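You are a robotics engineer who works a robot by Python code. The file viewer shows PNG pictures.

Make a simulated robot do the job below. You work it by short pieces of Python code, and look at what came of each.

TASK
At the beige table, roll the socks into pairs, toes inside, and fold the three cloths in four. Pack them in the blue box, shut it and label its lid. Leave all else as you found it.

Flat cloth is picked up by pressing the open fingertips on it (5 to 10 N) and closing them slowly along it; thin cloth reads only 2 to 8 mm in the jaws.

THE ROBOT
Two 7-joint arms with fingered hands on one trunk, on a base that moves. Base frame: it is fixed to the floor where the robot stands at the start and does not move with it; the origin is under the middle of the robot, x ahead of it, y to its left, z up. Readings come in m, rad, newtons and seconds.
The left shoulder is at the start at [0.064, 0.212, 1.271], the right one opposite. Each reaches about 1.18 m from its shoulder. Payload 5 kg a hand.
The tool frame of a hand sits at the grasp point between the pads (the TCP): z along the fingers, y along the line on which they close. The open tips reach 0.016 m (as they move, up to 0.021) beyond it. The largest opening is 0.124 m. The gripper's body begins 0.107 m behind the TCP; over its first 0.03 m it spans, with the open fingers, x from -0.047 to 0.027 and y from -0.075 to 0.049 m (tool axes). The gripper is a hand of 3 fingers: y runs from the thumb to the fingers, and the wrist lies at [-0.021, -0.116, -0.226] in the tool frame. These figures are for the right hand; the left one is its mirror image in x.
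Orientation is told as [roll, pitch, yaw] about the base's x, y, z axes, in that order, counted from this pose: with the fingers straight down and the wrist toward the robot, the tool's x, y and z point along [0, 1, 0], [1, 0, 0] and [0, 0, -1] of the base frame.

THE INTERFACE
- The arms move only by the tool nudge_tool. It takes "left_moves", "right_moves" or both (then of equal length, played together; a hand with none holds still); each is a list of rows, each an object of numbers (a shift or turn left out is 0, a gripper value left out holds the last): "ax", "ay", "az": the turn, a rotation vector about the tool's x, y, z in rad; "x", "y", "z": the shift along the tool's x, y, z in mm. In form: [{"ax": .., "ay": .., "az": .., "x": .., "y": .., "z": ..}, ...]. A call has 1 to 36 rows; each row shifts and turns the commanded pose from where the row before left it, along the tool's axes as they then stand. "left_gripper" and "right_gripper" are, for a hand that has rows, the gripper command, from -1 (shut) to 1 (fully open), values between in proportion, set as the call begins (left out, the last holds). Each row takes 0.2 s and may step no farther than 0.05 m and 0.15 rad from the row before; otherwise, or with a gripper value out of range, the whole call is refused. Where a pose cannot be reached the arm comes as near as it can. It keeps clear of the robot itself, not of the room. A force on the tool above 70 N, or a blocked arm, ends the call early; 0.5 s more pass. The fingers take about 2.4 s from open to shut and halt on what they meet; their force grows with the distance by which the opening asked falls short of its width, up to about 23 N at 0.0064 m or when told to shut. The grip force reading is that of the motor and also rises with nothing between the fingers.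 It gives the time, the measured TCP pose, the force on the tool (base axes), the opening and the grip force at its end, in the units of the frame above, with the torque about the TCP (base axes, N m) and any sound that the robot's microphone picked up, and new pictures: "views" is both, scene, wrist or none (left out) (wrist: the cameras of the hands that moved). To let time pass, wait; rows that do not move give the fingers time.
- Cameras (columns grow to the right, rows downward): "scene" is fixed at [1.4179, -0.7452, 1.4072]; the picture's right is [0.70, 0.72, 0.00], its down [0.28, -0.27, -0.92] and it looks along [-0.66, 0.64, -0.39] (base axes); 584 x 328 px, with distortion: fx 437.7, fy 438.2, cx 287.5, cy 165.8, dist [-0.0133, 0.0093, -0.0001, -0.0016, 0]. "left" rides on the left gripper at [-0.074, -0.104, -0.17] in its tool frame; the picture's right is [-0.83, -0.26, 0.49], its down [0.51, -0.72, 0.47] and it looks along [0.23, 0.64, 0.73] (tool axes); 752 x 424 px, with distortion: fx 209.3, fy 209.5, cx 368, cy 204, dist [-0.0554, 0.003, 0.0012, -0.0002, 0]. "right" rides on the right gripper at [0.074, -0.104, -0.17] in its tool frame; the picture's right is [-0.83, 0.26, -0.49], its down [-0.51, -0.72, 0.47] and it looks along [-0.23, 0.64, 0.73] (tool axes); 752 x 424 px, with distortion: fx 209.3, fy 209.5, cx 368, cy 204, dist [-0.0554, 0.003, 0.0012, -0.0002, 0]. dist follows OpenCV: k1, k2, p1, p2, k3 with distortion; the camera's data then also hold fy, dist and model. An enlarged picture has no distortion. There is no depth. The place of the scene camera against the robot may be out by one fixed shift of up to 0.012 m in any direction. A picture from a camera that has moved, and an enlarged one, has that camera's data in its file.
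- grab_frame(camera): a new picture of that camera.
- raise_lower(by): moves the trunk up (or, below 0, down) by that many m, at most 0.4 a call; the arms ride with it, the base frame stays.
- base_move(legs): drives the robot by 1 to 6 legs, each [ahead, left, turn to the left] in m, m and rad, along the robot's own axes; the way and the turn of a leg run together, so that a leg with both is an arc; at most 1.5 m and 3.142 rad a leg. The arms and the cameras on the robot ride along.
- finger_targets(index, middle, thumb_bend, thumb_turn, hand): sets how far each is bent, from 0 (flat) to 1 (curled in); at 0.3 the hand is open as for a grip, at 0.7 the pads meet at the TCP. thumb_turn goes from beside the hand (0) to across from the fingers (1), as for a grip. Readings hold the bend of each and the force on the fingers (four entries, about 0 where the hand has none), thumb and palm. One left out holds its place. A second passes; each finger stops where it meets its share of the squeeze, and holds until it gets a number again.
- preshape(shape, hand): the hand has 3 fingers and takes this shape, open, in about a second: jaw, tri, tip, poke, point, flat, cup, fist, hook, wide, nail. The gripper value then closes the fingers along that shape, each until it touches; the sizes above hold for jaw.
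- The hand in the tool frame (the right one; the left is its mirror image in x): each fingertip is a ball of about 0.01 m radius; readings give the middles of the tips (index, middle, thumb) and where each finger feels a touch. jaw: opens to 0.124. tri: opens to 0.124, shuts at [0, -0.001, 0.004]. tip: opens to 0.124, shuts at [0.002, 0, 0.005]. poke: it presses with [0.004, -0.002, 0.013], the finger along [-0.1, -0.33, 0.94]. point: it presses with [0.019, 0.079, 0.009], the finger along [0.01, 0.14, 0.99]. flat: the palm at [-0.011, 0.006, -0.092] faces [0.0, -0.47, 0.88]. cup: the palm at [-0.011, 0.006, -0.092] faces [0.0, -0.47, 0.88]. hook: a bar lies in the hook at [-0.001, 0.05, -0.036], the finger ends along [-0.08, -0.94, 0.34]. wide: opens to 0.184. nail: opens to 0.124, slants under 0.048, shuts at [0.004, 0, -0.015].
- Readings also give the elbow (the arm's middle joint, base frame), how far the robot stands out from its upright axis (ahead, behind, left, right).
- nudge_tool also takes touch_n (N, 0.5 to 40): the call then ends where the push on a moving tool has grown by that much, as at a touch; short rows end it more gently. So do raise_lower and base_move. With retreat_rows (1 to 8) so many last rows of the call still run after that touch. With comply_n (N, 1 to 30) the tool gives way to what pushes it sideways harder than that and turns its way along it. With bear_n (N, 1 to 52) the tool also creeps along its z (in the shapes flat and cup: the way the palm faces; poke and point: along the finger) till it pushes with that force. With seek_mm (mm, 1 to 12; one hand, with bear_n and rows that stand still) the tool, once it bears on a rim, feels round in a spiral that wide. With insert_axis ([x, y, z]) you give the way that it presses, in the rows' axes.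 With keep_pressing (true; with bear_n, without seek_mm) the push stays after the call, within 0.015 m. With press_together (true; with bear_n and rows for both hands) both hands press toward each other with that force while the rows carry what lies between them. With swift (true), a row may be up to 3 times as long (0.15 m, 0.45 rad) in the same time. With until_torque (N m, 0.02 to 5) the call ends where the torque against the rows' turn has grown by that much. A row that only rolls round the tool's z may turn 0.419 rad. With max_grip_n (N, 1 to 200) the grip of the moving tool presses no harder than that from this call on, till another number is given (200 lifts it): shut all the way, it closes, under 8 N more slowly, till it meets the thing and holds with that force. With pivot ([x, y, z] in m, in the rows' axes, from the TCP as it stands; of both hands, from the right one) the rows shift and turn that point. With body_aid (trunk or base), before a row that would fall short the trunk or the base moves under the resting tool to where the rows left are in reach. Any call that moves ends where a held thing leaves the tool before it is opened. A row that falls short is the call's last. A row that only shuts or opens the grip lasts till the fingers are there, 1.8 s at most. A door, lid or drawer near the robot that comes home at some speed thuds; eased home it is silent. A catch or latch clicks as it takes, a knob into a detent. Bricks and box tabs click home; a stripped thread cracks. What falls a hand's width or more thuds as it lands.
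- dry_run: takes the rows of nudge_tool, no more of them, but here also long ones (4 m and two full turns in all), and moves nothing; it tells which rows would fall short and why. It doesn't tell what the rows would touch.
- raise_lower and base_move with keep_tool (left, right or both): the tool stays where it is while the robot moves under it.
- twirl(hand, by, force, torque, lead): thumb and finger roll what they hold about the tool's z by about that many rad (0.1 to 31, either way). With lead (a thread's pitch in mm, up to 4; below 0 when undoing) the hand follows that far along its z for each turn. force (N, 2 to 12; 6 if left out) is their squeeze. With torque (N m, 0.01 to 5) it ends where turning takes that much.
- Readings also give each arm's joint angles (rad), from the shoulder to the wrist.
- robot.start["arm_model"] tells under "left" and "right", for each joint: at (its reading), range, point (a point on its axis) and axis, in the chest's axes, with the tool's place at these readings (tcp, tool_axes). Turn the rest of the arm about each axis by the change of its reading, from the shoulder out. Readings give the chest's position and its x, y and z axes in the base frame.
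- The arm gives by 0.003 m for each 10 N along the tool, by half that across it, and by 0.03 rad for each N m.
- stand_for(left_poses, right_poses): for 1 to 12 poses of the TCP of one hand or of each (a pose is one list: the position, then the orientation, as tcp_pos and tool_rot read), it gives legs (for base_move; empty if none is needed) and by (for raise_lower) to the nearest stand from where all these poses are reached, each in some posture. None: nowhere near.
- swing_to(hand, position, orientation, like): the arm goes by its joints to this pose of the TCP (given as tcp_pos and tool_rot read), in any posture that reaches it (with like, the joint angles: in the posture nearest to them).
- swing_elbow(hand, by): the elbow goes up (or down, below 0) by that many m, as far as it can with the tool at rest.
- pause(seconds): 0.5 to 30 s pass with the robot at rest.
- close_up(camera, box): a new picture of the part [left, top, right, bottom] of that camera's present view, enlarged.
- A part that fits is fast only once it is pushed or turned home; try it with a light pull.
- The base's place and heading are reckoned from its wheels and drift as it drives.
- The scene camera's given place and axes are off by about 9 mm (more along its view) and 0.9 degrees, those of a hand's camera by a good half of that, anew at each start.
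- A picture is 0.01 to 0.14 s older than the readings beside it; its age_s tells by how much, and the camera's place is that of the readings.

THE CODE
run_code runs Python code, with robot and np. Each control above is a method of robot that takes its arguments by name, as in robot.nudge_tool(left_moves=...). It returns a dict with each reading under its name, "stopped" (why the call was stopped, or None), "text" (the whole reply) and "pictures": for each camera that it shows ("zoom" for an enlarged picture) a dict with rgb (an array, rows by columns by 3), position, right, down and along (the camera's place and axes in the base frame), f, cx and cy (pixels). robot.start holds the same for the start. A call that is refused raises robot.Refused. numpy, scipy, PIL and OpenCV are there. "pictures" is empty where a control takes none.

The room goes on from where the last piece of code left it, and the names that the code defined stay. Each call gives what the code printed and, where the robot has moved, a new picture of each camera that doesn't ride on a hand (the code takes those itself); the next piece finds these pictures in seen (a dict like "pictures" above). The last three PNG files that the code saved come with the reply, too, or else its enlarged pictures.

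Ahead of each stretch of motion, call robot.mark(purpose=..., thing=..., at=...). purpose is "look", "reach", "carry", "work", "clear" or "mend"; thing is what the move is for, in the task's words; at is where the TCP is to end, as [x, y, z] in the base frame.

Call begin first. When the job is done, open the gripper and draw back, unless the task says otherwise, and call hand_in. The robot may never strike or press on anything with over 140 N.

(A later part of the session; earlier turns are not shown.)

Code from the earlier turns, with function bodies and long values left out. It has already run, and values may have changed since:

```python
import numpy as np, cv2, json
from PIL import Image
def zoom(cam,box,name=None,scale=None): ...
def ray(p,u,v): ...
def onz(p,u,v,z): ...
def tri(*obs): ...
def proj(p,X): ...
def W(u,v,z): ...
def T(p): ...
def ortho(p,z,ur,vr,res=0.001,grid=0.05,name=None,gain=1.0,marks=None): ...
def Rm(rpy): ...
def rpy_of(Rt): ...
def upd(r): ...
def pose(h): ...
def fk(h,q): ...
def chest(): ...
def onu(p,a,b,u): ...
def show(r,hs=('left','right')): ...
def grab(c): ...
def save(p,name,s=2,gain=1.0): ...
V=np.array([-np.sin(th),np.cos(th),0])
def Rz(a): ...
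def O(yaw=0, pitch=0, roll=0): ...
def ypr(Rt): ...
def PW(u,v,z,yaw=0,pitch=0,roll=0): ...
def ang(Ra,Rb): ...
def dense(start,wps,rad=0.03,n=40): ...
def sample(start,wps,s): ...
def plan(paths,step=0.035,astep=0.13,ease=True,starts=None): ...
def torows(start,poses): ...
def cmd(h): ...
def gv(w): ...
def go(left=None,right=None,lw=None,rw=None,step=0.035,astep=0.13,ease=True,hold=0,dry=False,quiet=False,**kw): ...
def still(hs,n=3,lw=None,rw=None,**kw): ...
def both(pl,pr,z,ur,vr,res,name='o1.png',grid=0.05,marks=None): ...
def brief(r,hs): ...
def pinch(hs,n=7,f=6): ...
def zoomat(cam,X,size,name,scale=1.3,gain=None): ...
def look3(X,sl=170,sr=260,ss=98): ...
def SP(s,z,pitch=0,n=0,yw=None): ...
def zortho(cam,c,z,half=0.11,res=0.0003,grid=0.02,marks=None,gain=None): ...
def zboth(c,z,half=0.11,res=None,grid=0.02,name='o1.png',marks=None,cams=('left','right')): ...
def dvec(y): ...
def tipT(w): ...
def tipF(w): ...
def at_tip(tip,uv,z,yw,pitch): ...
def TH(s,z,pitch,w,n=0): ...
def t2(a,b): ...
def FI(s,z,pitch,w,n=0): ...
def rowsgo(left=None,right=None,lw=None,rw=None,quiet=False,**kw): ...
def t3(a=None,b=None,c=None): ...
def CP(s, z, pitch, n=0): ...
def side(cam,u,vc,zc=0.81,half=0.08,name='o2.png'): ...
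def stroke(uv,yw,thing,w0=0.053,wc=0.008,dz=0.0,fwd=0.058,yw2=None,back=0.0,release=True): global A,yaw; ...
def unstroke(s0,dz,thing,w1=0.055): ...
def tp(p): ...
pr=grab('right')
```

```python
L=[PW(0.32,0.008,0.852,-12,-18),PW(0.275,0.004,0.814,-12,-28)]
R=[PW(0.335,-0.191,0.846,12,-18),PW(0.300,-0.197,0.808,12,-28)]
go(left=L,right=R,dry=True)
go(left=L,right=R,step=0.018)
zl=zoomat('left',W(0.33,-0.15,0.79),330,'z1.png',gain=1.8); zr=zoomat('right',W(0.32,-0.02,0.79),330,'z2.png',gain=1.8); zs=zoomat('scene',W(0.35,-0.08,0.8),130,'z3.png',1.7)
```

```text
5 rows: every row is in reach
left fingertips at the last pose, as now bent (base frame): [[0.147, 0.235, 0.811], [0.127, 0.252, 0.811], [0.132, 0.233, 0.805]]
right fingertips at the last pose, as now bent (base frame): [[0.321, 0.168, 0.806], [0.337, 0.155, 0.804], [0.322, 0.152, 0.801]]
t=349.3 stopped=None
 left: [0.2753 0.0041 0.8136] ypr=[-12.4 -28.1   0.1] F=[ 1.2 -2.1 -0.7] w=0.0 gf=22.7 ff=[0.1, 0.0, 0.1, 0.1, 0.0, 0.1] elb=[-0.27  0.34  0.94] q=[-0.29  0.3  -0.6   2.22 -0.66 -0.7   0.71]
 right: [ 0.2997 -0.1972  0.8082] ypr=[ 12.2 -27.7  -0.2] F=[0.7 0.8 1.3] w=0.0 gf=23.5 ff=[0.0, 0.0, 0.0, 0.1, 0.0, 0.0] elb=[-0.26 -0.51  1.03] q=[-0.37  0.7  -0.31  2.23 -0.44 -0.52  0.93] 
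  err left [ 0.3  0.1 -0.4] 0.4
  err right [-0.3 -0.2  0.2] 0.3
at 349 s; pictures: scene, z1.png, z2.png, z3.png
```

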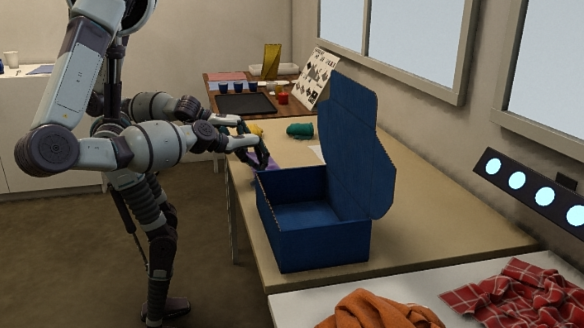

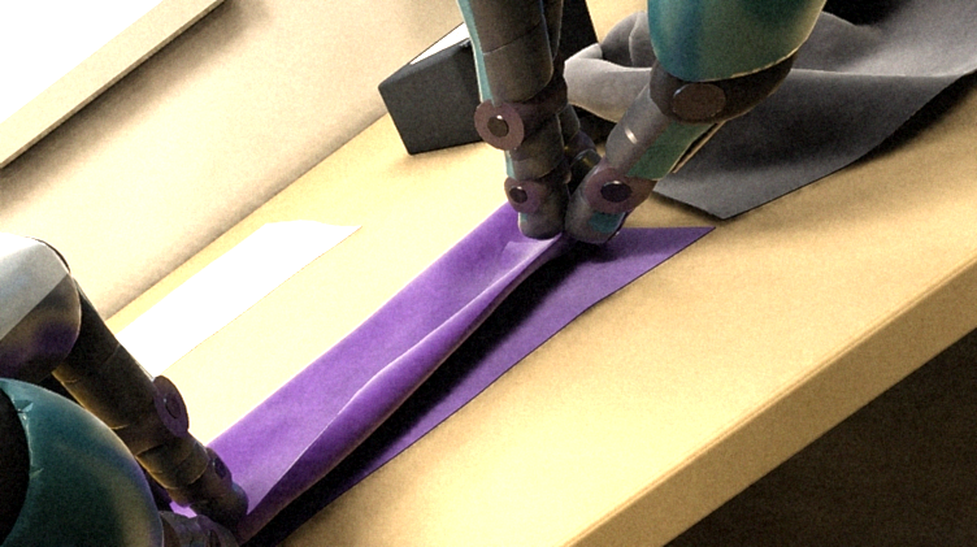

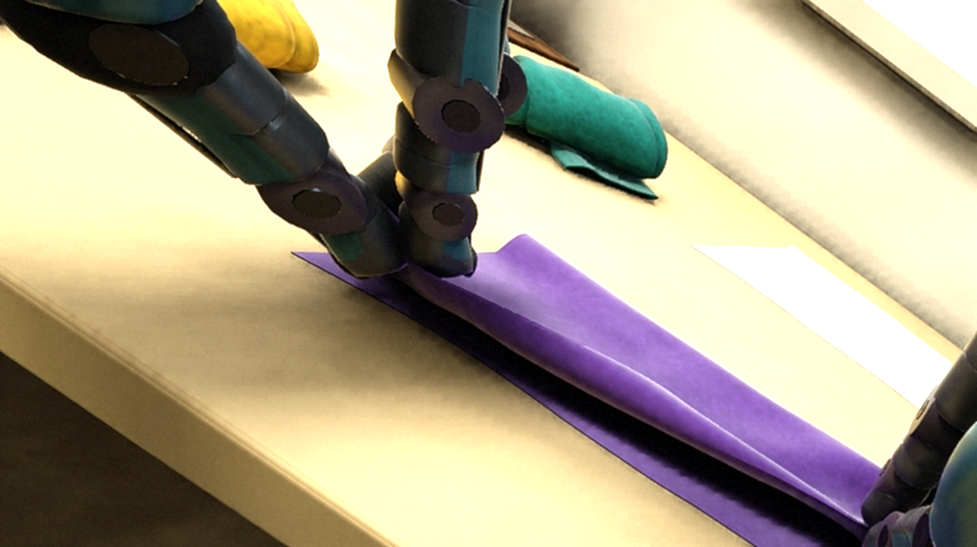

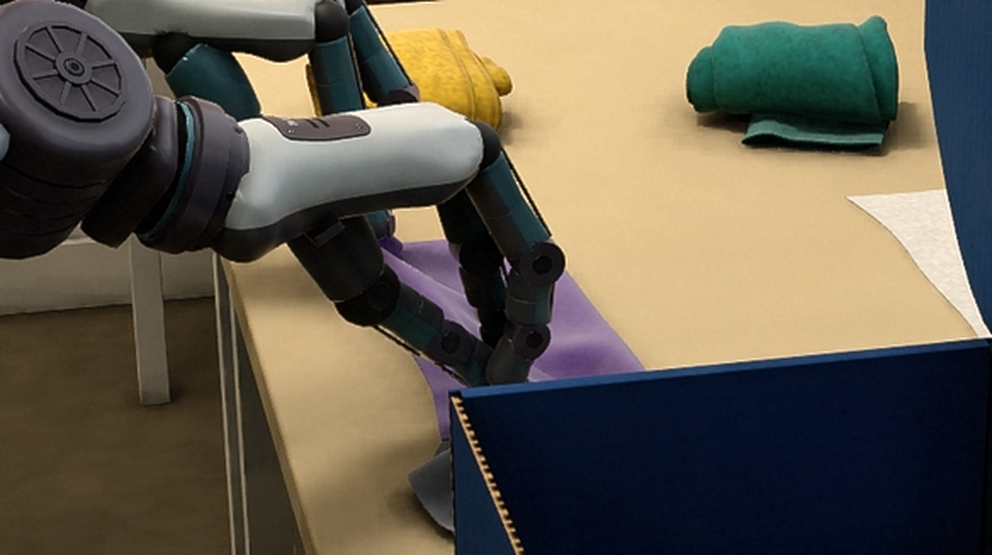

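```python
robot.mark(purpose='clear',thing='purple cloth',at=list(W(0.27,-0.197,0.86)))
L=[PW(0.275,0.004,0.818,-12,-22),PW(0.266,0.004,0.819,-12,-14),PW(0.252,0.004,0.820,-12,-8),PW(0.24,0.004,0.83,-12,-4),PW(0.24,0.004,0.85,-12,0),PW(0.25,0.004,0.865,-12,0)]
R=[PW(0.300,-0.197,0.812,12,-22),PW(0.290,-0.197,0.813,12,-14),PW(0.274,-0.197,0.814,12,-8),PW(0.258,-0.197,0.824,12,-4),PW(0.255,-0.197,0.844,12,0),PW(0.26,-0.197,0.86,12,0)]
rowsgo(left=L,right=R,lw=0.025,rw=0.025)
zboth((0.33,-0.095),0.785,0.17,grid=0.02)
zs=zoomat('scene',W(0.35,-0.08,0.8),130,'z3.png',1.7)
```

```text
t=351.1 stopped=None
 left: [0.2496 0.0045 0.8648] ypr=[-11.9   0.1  -0.3] F=[ 0.7 -0.6  0. ] w=0.0248 gf=0.1 ff=[0.1, 0.0, 0.1, 0.0, 0.0, 0.0] elb=[-0.17  0.31  0.91] q=[-0.05  0.23 -0.62  2.38 -0.21 -1.5   0.42]
 right: [ 0.2594 -0.1971  0.859 ] ypr=[11.7 -0.3  0. ] F=[-0.  -1.7 -0.3] w=0.0252 gf=0.0 ff=[0.0, 0.0, 0.1, 0.0, 0.0, 0.0] elb=[-0.13 -0.58  1.07] q=[-0.07  0.93 -0.48  2.44  0.19 -1.18  0.79]
at 351 s; pictures: scene, o1.png, z3.png
```

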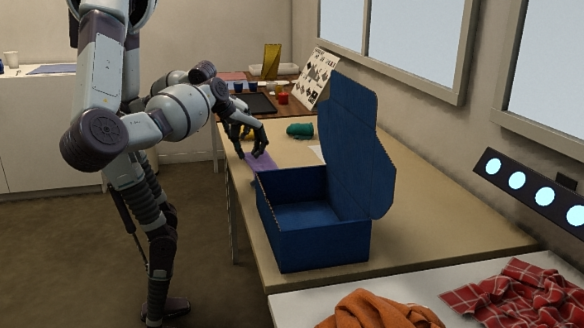

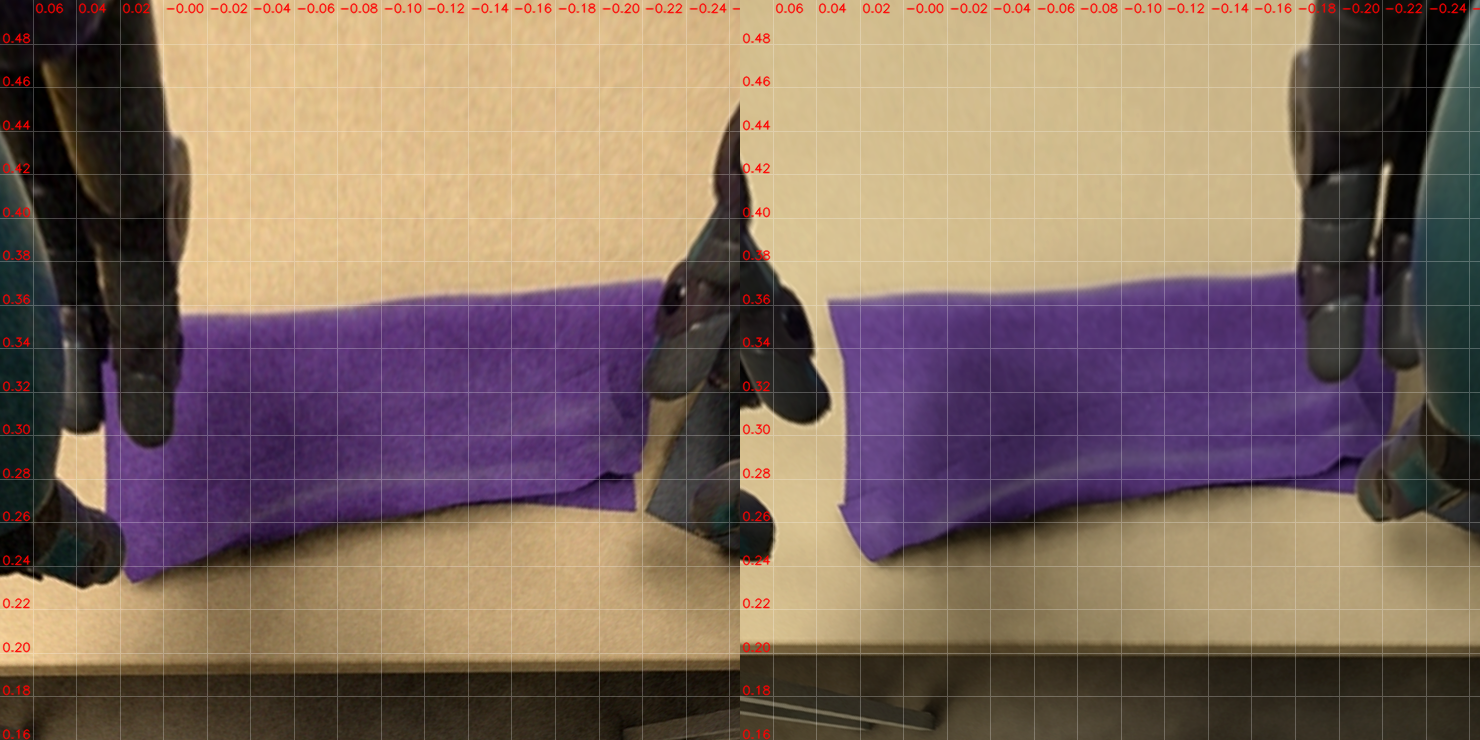

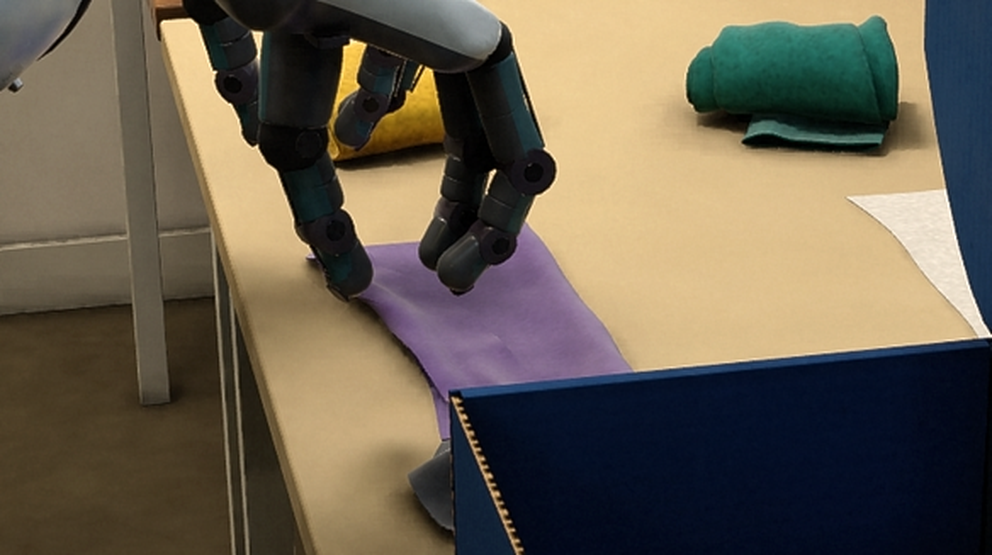

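```python
def enh(p,name,s=1.3):
    im=p['rgb'].astype(np.uint8); lab=cv2.cvtColor(im,cv2.COLOR_RGB2LAB)
    lab[...,0]=cv2.createCLAHE(clipLimit=4,tileGridSize=(4,4)).apply(cv2.GaussianBlur(lab[...,0],(0,0),0.8))
    im=cv2.cvtColor(lab,cv2.COLOR_LAB2RGB); Image.fromarray(cv2.resize(im,None,fx=s,fy=s,interpolation=cv2.INTER_CUBIC)).save(name)
zl=zoomat('left',W(0.31,-0.13,0.79),260,None); zr=zoomat('right',W(0.31,-0.06,0.79),300,None); zs=zoomat('scene',W(0.32,-0.1,0.79),90,None)
enh(zl,'z1.png'); enh(zr,'z2.png'); enh(zs,'z3.png',1.7)
```

```text
at 351 s; pictures: z1.png, z2.png, z3.png
```

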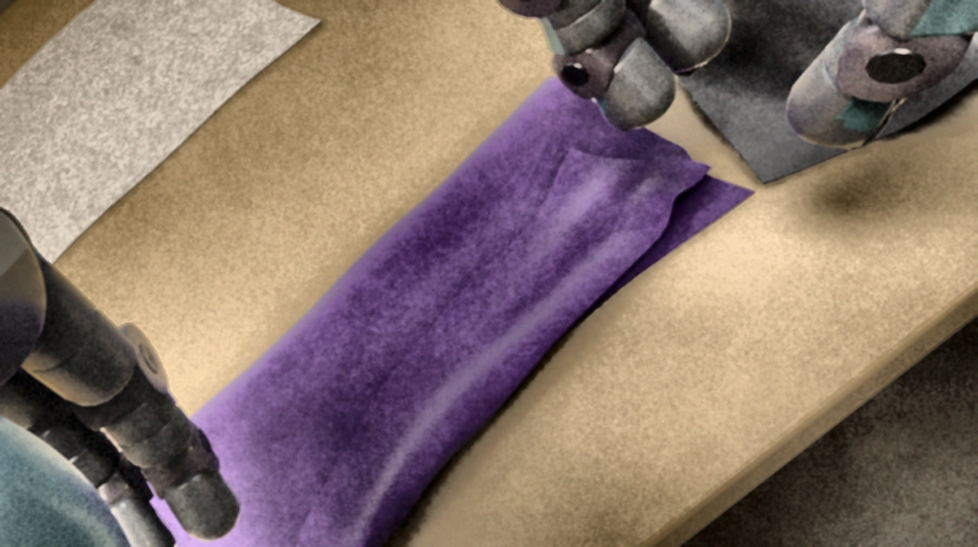

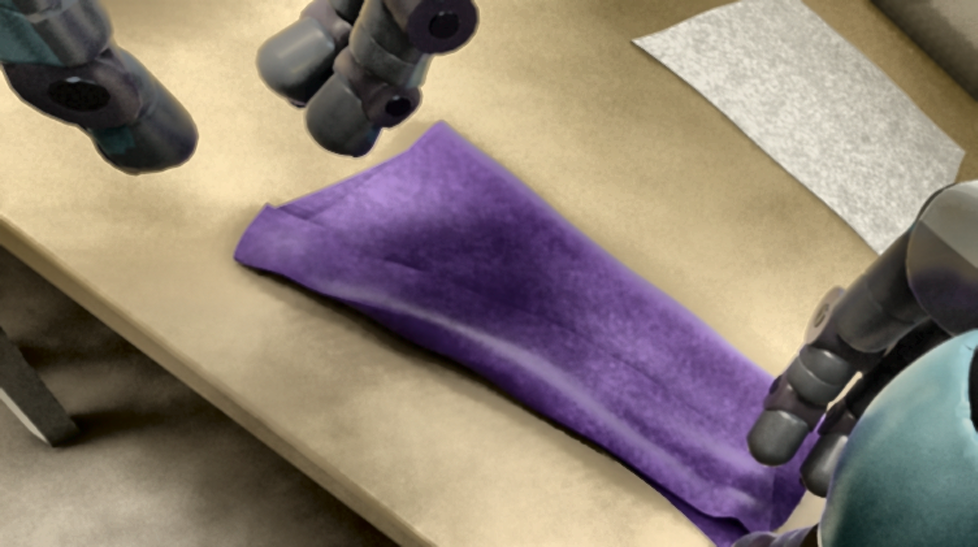

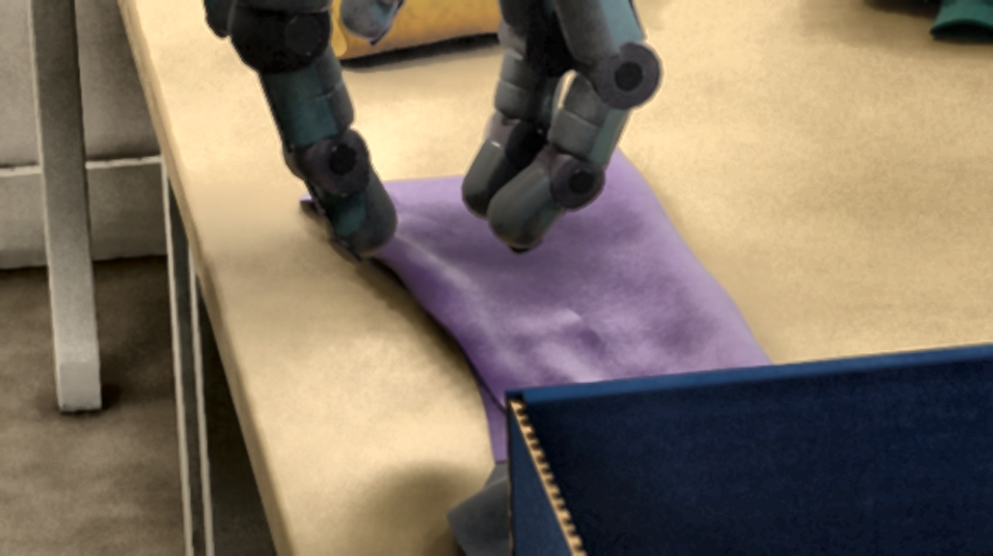

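```python
robot.mark(purpose='mend',thing='purple cloth: shake out the turned-back edge',at=list(W(0.362,-0.195,0.794)))
go(left=[PW(0.325,0.003,0.835,-12,1),PW(0.339,0.003,0.812,-12,1),PW(0.339,0.003,0.801,-12,1)],right=[PW(0.345,-0.195,0.829,12,1),PW(0.362,-0.195,0.806,12,1),PW(0.362,-0.195,0.795,12,1)],lw=0.036,rw=0.036,step=[0.03,0.018,0.008],quiet=True)
pinch(['left','right'],n=5,f=9)
go(left=[PW(0.339,0.003,0.85,-12,0)],right=[PW(0.360,-0.195,0.844,12,0)],step=0.02)
zl=zoomat('left',W(0.33,-0.15,0.81),330,'z1.png',gain=1.6); zr=zoomat('right',W(0.32,-0.02,0.81),330,'z2.png',gain=1.5); zs=zoomat('scene',W(0.35,-0.08,0.8),130,'z3.png',1.7)
```

```text
t=353.7 stopped=None
 left: [0.3392 0.0025 0.7987] ypr=[-11.9   0.5  -0.2] F=[ 1.8 -0.1 12.8] w=0.034 gf=0.0 ff=[0.5, 0.1, 0.0, 0.1, 0.1, 0.0] elb=[-0.11  0.29  0.9 ] q=[ 0.07  0.21 -0.56  2.12 -0.11 -1.35  0.41]
 right: [ 0.362  -0.194   0.7943] ypr=[12.   1.1  0.4] F=[ 0.6 -2.1 10.6] w=0.0366 gf=0.2 ff=[6.1, 0.1, 0.0, 0.0, 0.1, 0.0] elb=[-0.07 -0.53  1.02] q=[ 0.14  0.79 -0.56  2.14  0.3  -1.11  0.64] 
t=355.8 stopped=None
 left: [0.3385 0.0023 0.7995] ypr=[-11.9   0.7  -0.1] F=[ 1.4 -0.4  6.6] w=0.0 gf=23.4 ff=[0.0, 0.0, 0.1, 0.0, 0.1, 0.0] elb=[-0.11  0.29  0.9 ] q=[ 0.07  0.21 -0.57  2.12 -0.11 -1.36  0.41]
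 right: [ 0.3614 -0.1935  0.7948] ypr=[12.   1.1  0.4] F=[-0.  -1.9  8.7] w=0.0 gf=23.0 ff=[0.0, 0.0, 0.0, 0.1, 0.1, 0.1] elb=[-0.07 -0.53  1.02] q=[ 0.15  0.79 -0.56  2.14  0.29 -1.11  0.64] 
t=357.3 stopped=None
 left: [0.3397 0.0034 0.8466] ypr=[-11.9   0.3   0.1] F=[ 1.  -2.3 -0.3] w=0.0 gf=23.3 ff=[0.0, 0.0, 0.0, 0.0, 0.0, 0.0] elb=[-0.09  0.3   0.9 ] q=[ 0.12  0.22 -0.58  2.2  -0.09 -1.47  0.42]
 right: [ 0.3606 -0.1958  0.8401] ypr=[12.   0.1  0.1] F=[ 0.3  0.1 -0.6] w=0.0 gf=23.1 ff=[0.1, 0.0, 0.1, 0.0, 0.1, 0.0] elb=[-0.07 -0.54  1.03] q=[ 0.16  0.82 -0.52  2.23  0.32 -1.18  0.66] 
  err left [ 0.7  0.4 -3.4] 0.3
  err right [ 0.6 -0.8 -3.9] 0.2
at 357 s; pictures: scene, z1.png, z2.png, z3.png
```

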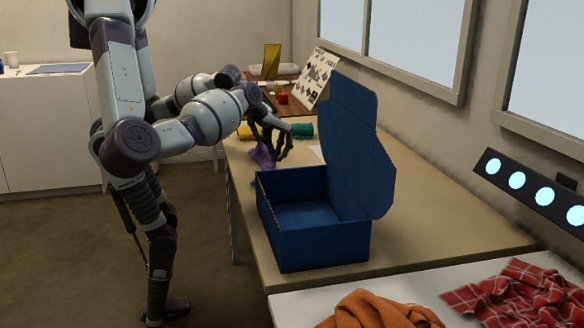

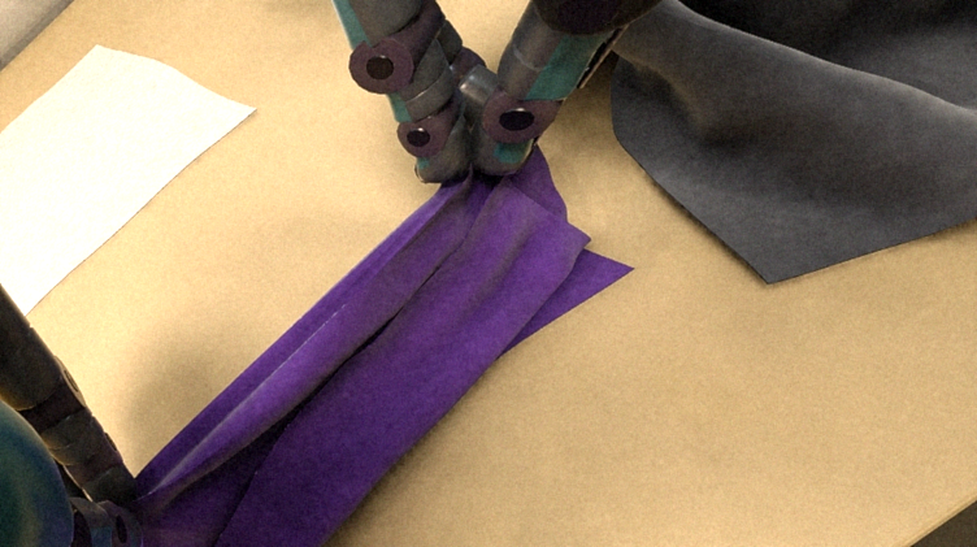

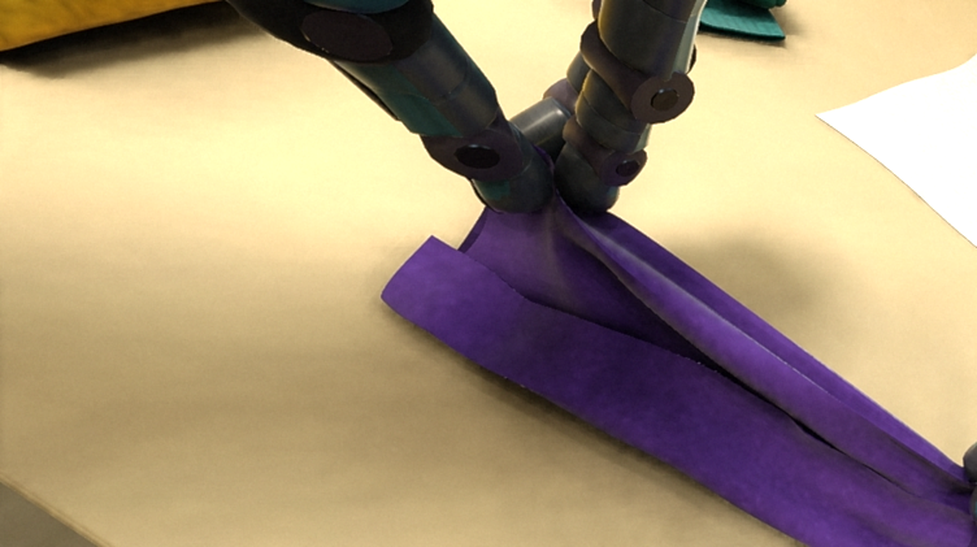

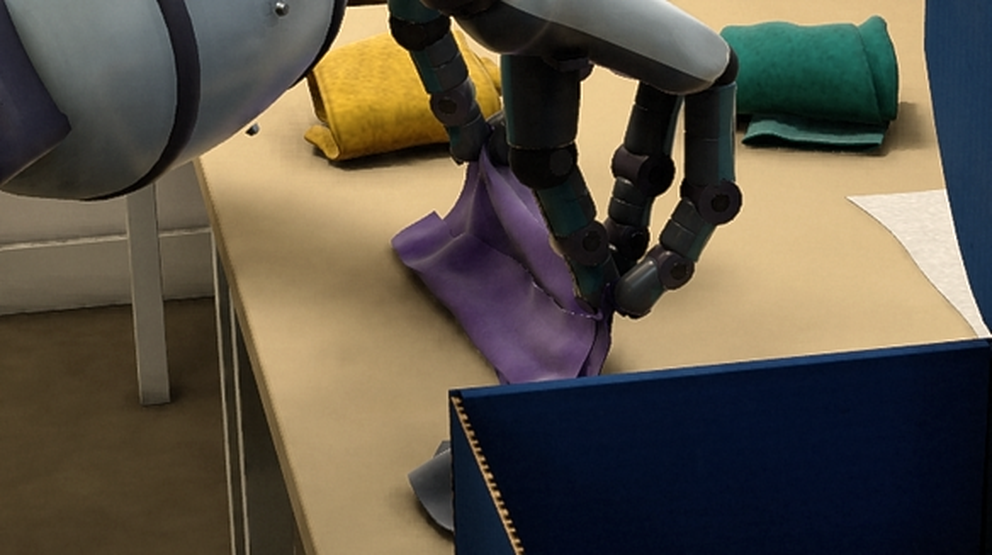

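```python
go(left=[PW(0.325,0.005,0.955,-12,0)],right=[PW(0.325,-0.197,0.949,12,0)],step=0.035)
zl=zoomat('left',W(0.33,-0.13,0.87),400,'z1.png',gain=1.8); zr=zoomat('right',W(0.32,-0.04,0.87),400,'z2.png',gain=1.8); zs=zoomat('scene',W(0.33,-0.08,0.87),140,'z3.png',1.7)
```

```text
t=358.7 stopped=None
 left: [0.3248 0.0046 0.9555] ypr=[-12.4   0.1   0. ] F=[ 0.7 -2.6 -0.4] w=0.0 gf=23.5 ff=[0.0, 0.0, 0.0, 0.0, 0.0, 0.0] elb=[-0.03  0.3   0.91] q=[ 0.25  0.22 -0.61  2.38 -0.04 -1.75  0.44]
 right: [ 0.3247 -0.1956  0.9482] ypr=[11.9  0.1 -0.4] F=[ 0.2  0.1 -0.5] w=0.0 gf=23.1 ff=[0.1, 0.0, 0.0, 0.1, 0.1, 0.0] elb=[-0.05 -0.57  1.06] q=[ 0.2   0.9  -0.44  2.46  0.43 -1.39  0.71] 
  err left [-0.2 -0.4  0.5] 0.4
  err right [-0.3  1.4 -0.8] 0.4
at 360 s; pictures: scene, z1.png, z2.png, z3.png
```

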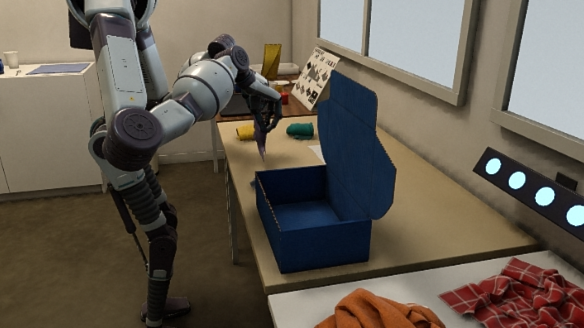

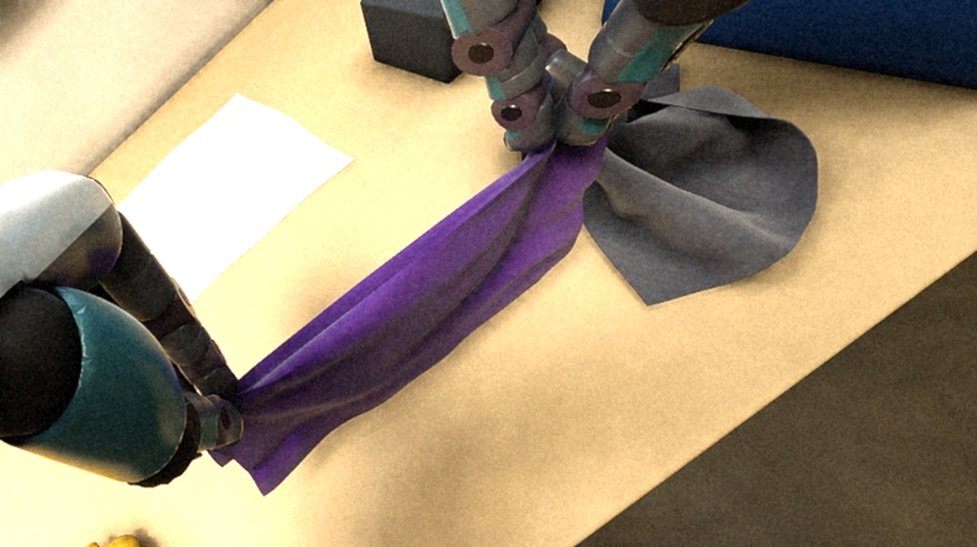

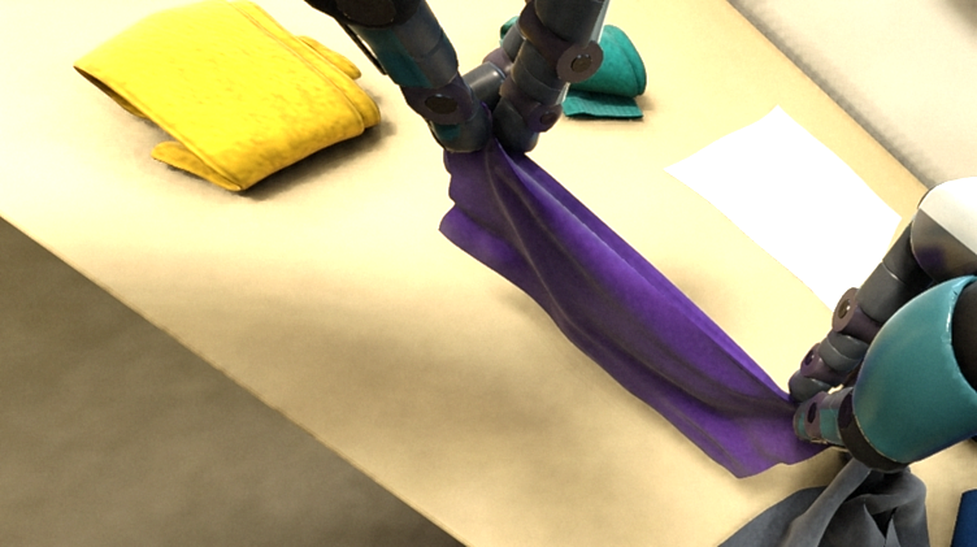

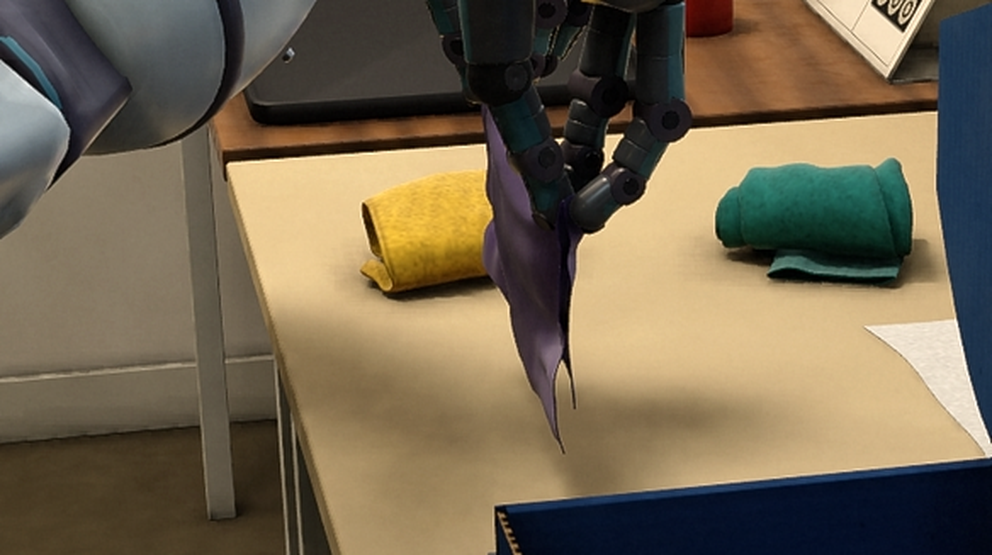

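```python
pl=grab('left'); pr=grab('right')
zl=zoomat('left',W(0.325,0.02,0.87),170,None); zr=zoomat('right',W(0.325,0.02,0.87),170,None)
enh(zl,'z1.png'); enh(zr,'z2.png')
zl2=zoomat('left',W(0.325,-0.21,0.87),170,None); enh(zl2,'z3.png')
for px in [(562,453),(575,408),(565,210)]:
    o,d=ray(zs,px[0]/1.7,px[1]/1.7); print(T(o+d*(-0.225-o@V)/(d@V)))
```

```text
[ 0.3336 -0.225   0.8327]
[ 0.3405 -0.225   0.8556]
[ 0.3376 -0.225   0.9562]
at 360 s; pictures: z1.png, z2.png, z3.png
```

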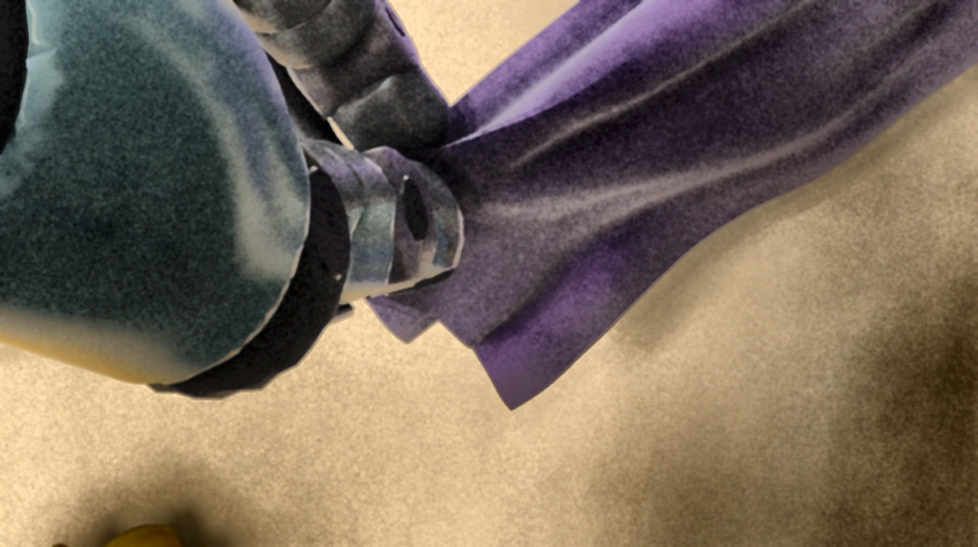

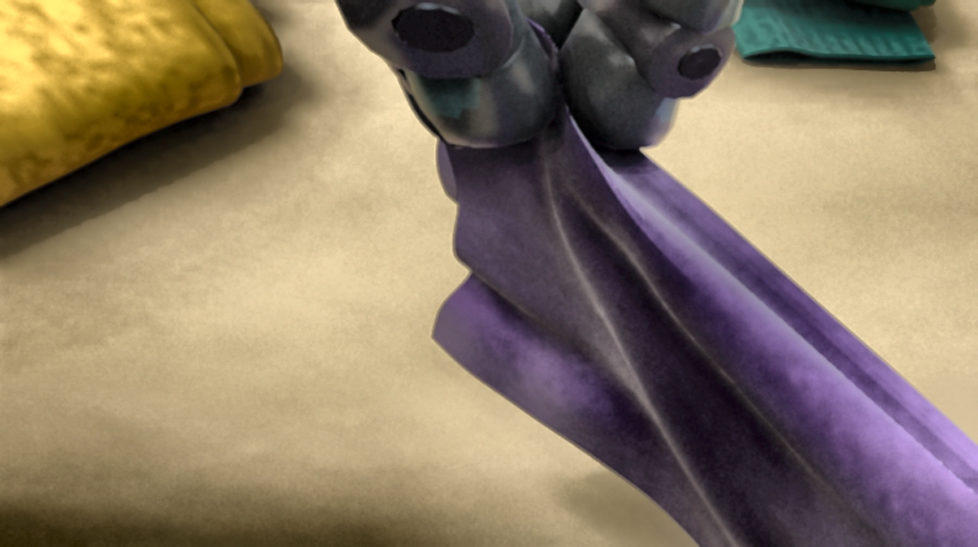

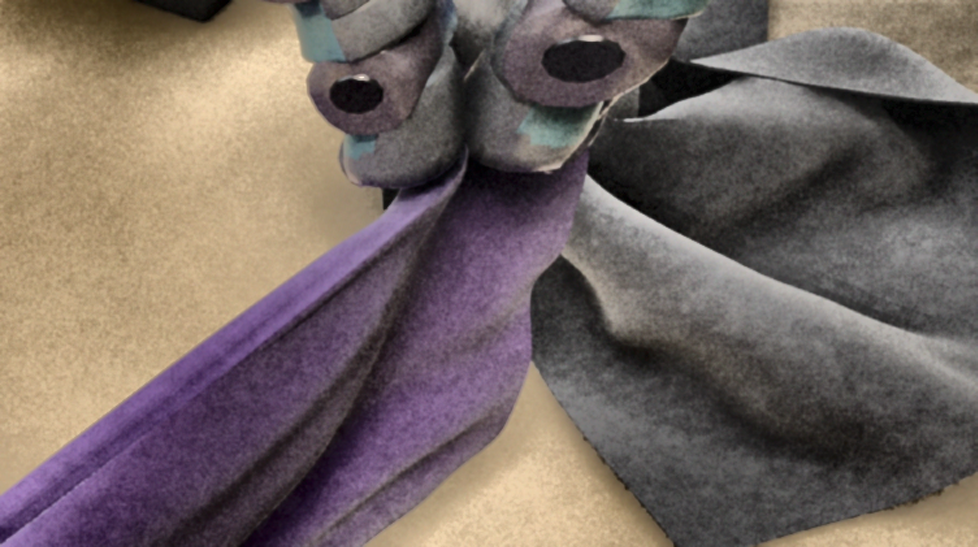

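```python
robot.mark(purpose='mend',thing='purple cloth: lay it flat again',at=list(W(0.455,-0.197,0.80)))
path=[(0.333,0.912),(0.365,0.878),(0.42,0.828),(0.452,0.806),(0.450,0.799)]
go(left=[PW(u,0.005,z+0.006,-12,0) for u,z in path],right=[PW(u,-0.197,z,12,0) for u,z in path],step=[0.025,0.022,0.022,0.018,0.008],quiet=True)
robot.mark(purpose='clear',thing='purple cloth',at=list(W(0.43,-0.197,0.86)))
path=[(0.450,0.800),(0.450,0.803),(0.449,0.812),(0.445,0.832),(0.435,0.852),(0.43,0.86)]
rowsgo(left=[PW(u,0.005,z+0.006,-12,0) for u,z in path],right=[PW(u,-0.197,z,12,0) for u,z in path],lw=0.036,rw=0.036)
zboth((0.40,-0.095),0.785,0.17,grid=0.02)
zs=zoomat('scene',W(0.38,-0.08,0.8),110,None); enh(zs,'z3.png',1.7)
```

```text
t=365.6 stopped=None
 left: [0.4298 0.0056 0.8653] ypr=[-11.9  -0.1   0. ] F=[ 1.  -0.7 -0.2] w=0.0359 gf=0.0 ff=[0.1, 0.1, 0.0, 0.1, 0.0, 0.0] elb=[0.   0.3  0.91] q=[ 0.31  0.22 -0.57  2.06  0.02 -1.48  0.43]
 right: [ 0.4298 -0.1977  0.8608] ypr=[11.8 -0.1  0.2] F=[ 0.3 -1.5 -0.5] w=0.0363 gf=0.0 ff=[0.1, 0.0, 0.0, 0.0, 0.0, 0.0] elb=[-0.01 -0.53  1.03] q=[ 0.31  0.77 -0.53  2.12  0.41 -1.21  0.58]
at 366 s; pictures: scene, o1.png, z3.png
```

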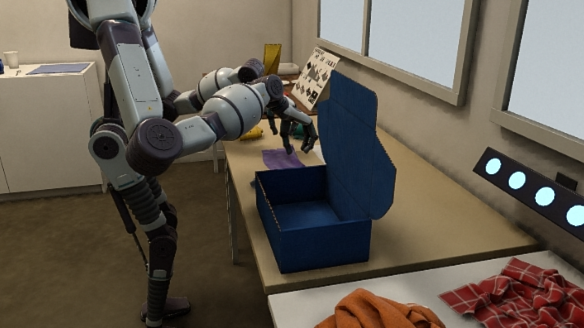

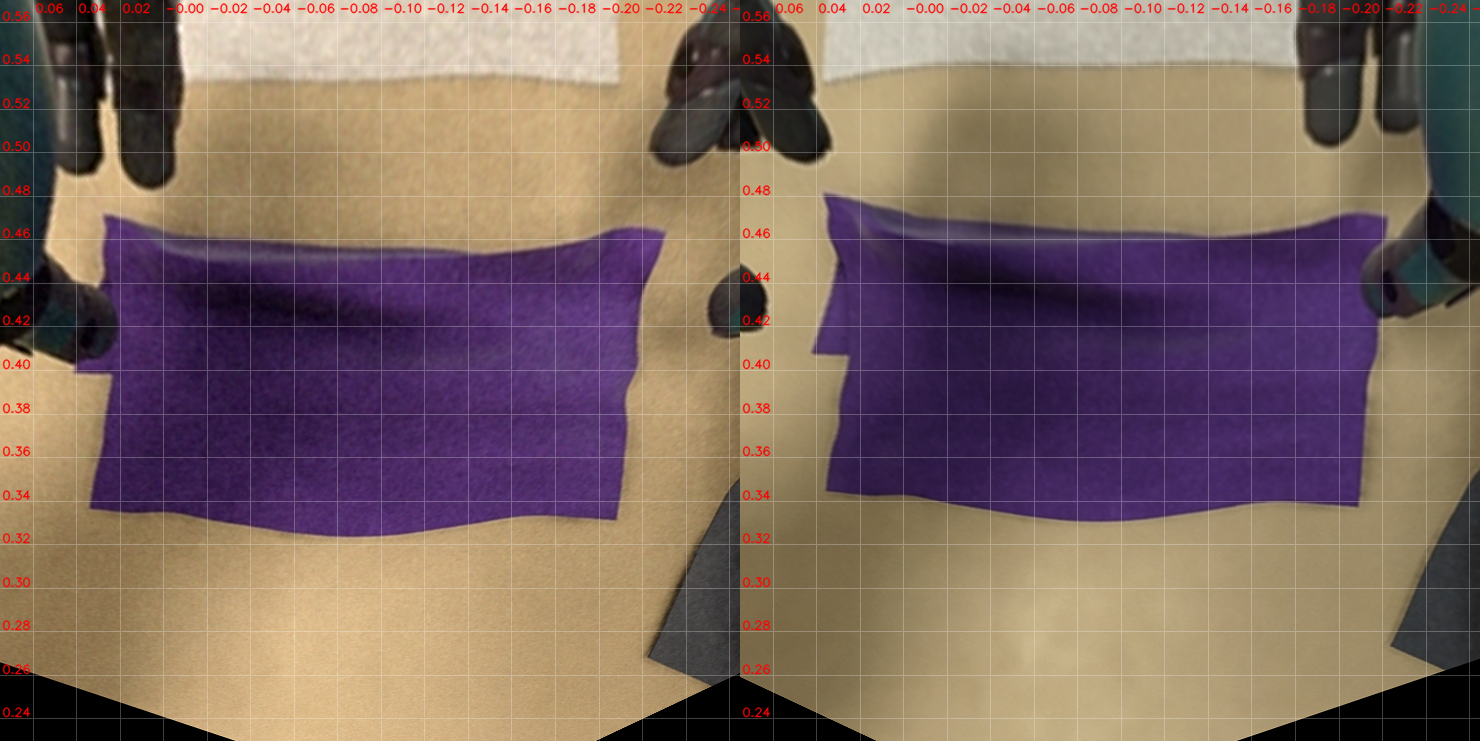

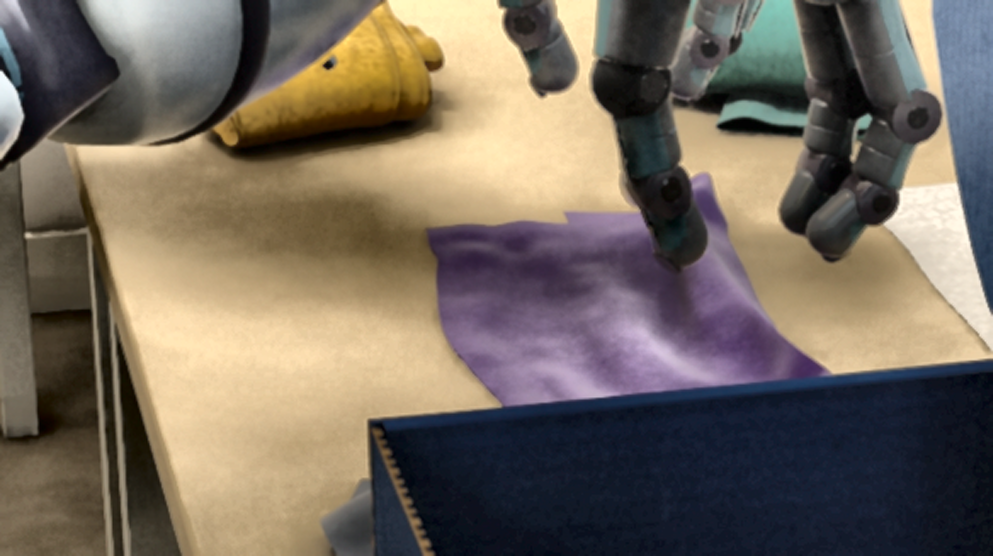

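```python
zl=zoomat('left',W(0.39,-0.15,0.785),230,None); zr=zoomat('right',W(0.39,-0.16,0.785),260,None)
enh(zl,'z1.png'); enh(zr,'z2.png')
zr2=zoomat('right',W(0.41,0.0,0.785),200,None); enh(zr2,'z3.png')
```

```text
at 366 s; pictures: z1.png, z2.png, z3.png
```

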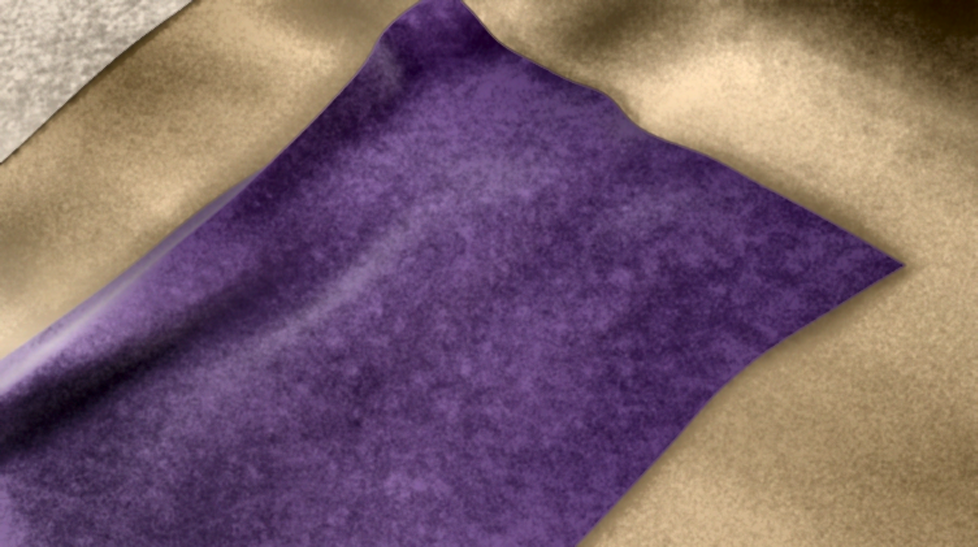

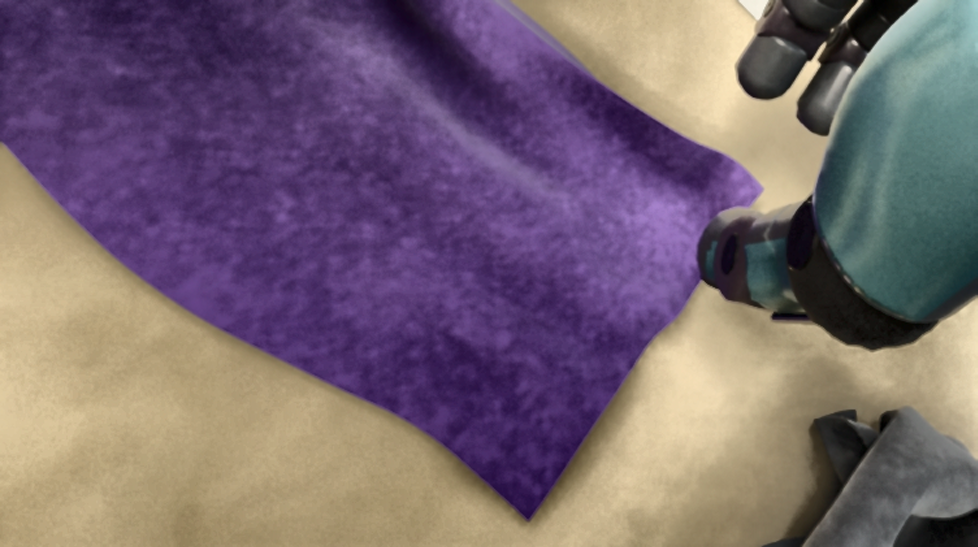

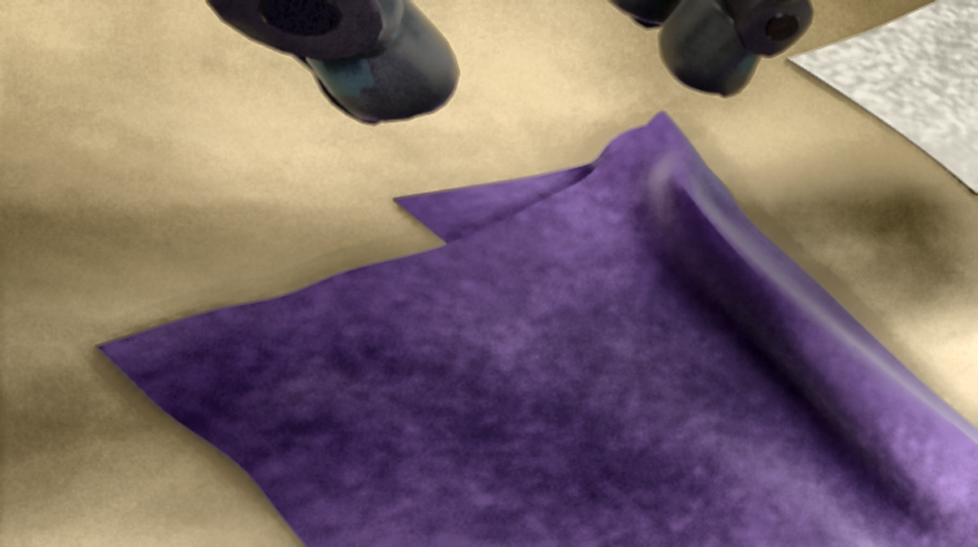

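```python
robot.mark(purpose='mend',thing='purple cloth: near corners, to fold it evenly',at=list(W(0.357,-0.186,0.795)))
go(left=[PW(0.365,0.009,0.835,-12,0),PW(0.353,0.009,0.812,-12,0),PW(0.353,0.009,0.801,-12,0)],right=[PW(0.368,-0.186,0.829,12,0.5),PW(0.357,-0.186,0.806,12,0.5),PW(0.357,-0.186,0.795,12,0.5)],lw=0.034,rw=0.034,step=[0.03,0.018,0.008],quiet=True)
pinch(['left','right'],n=5,f=9)
go(left=[PW(0.36,0.009,0.86,-12,0)],right=[PW(0.363,-0.186,0.854,12,0)],step=0.02)
zl=zoomat('left',W(0.38,-0.15,0.81),330,'z1.png',gain=1.6); zr=zoomat('right',W(0.38,-0.02,0.81),330,'z2.png',gain=1.5); zs=zoomat('scene',W(0.38,-0.08,0.8),130,'z3.png',1.7)
```

```text
t=368.4 stopped=None
 left: [0.3526 0.009  0.7989] ypr=[-11.9  -0.3  -0.1] F=[ 1.4  0.2 11.9] w=0.0348 gf=0.0 ff=[0.2, 0.0, 0.1, 0.1, 6.3, 0.0] elb=[-0.08  0.33  0.91] q=[ 0.13  0.28 -0.62  2.1  -0.08 -1.34  0.49]
 right: [ 0.3572 -0.1866  0.7943] ypr=[12.3  0.3 -0.2] F=[ 1.3 -2.2  9.2] w=0.0348 gf=0.0 ff=[0.2, 0.1, 0.0, 0.1, 2.1, 0.0] elb=[-0.08 -0.53  1.02] q=[ 0.13  0.78 -0.56  2.15  0.26 -1.11  0.64] 
t=370.1 stopped=None
 left: [0.3507 0.0089 0.7997] ypr=[-11.9   0.1  -0.1] F=[-2.5 -0.2 10.4] w=0.0 gf=0.0 ff=[0.0, 0.0, 0.1, 0.0, 10.4, 0.0] elb=[-0.08  0.33  0.91] q=[ 0.13  0.28 -0.62  2.11 -0.07 -1.35  0.49]
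 right: [ 0.3558 -0.1859  0.7953] ypr=[12.3  0.5  0. ] F=[-2.1 -1.1  9.7] w=0.0 gf=0.7 ff=[0.1, 0.0, 0.0, 0.1, 9.0, 0.0] elb=[-0.08 -0.53  1.02] q=[ 0.13  0.78 -0.56  2.16  0.26 -1.12  0.64] 
t=371.8 stopped=None
 left: [0.3621 0.0091 0.8558] ypr=[-11.9  -0.1   0. ] F=[ 1.2 -0.9 -0.4] w=0.0 gf=23.1 ff=[0.1, 0.0, 0.0, 0.1, 0.0, 0.1] elb=[-0.06  0.32  0.91] q=[ 0.19  0.26 -0.6   2.18 -0.04 -1.48  0.46]
 right: [ 0.3634 -0.1868  0.85  ] ypr=[11.8  0.2 -0.3] F=[ 0.2 -1.9 -0.6] w=0.0 gf=23.0 ff=[0.0, 0.0, 0.1, 0.0, 0.0, 0.0] elb=[-0.06 -0.54  1.03] q=[ 0.18  0.8  -0.53  2.24  0.31 -1.22  0.65] 
  err left [ 2.1  0.1 -4.2] 0.1
  err right [ 0.4 -0.8 -4. ] 0.4
at 375 s; pictures: scene, z1.png, z2.png, z3.png
```

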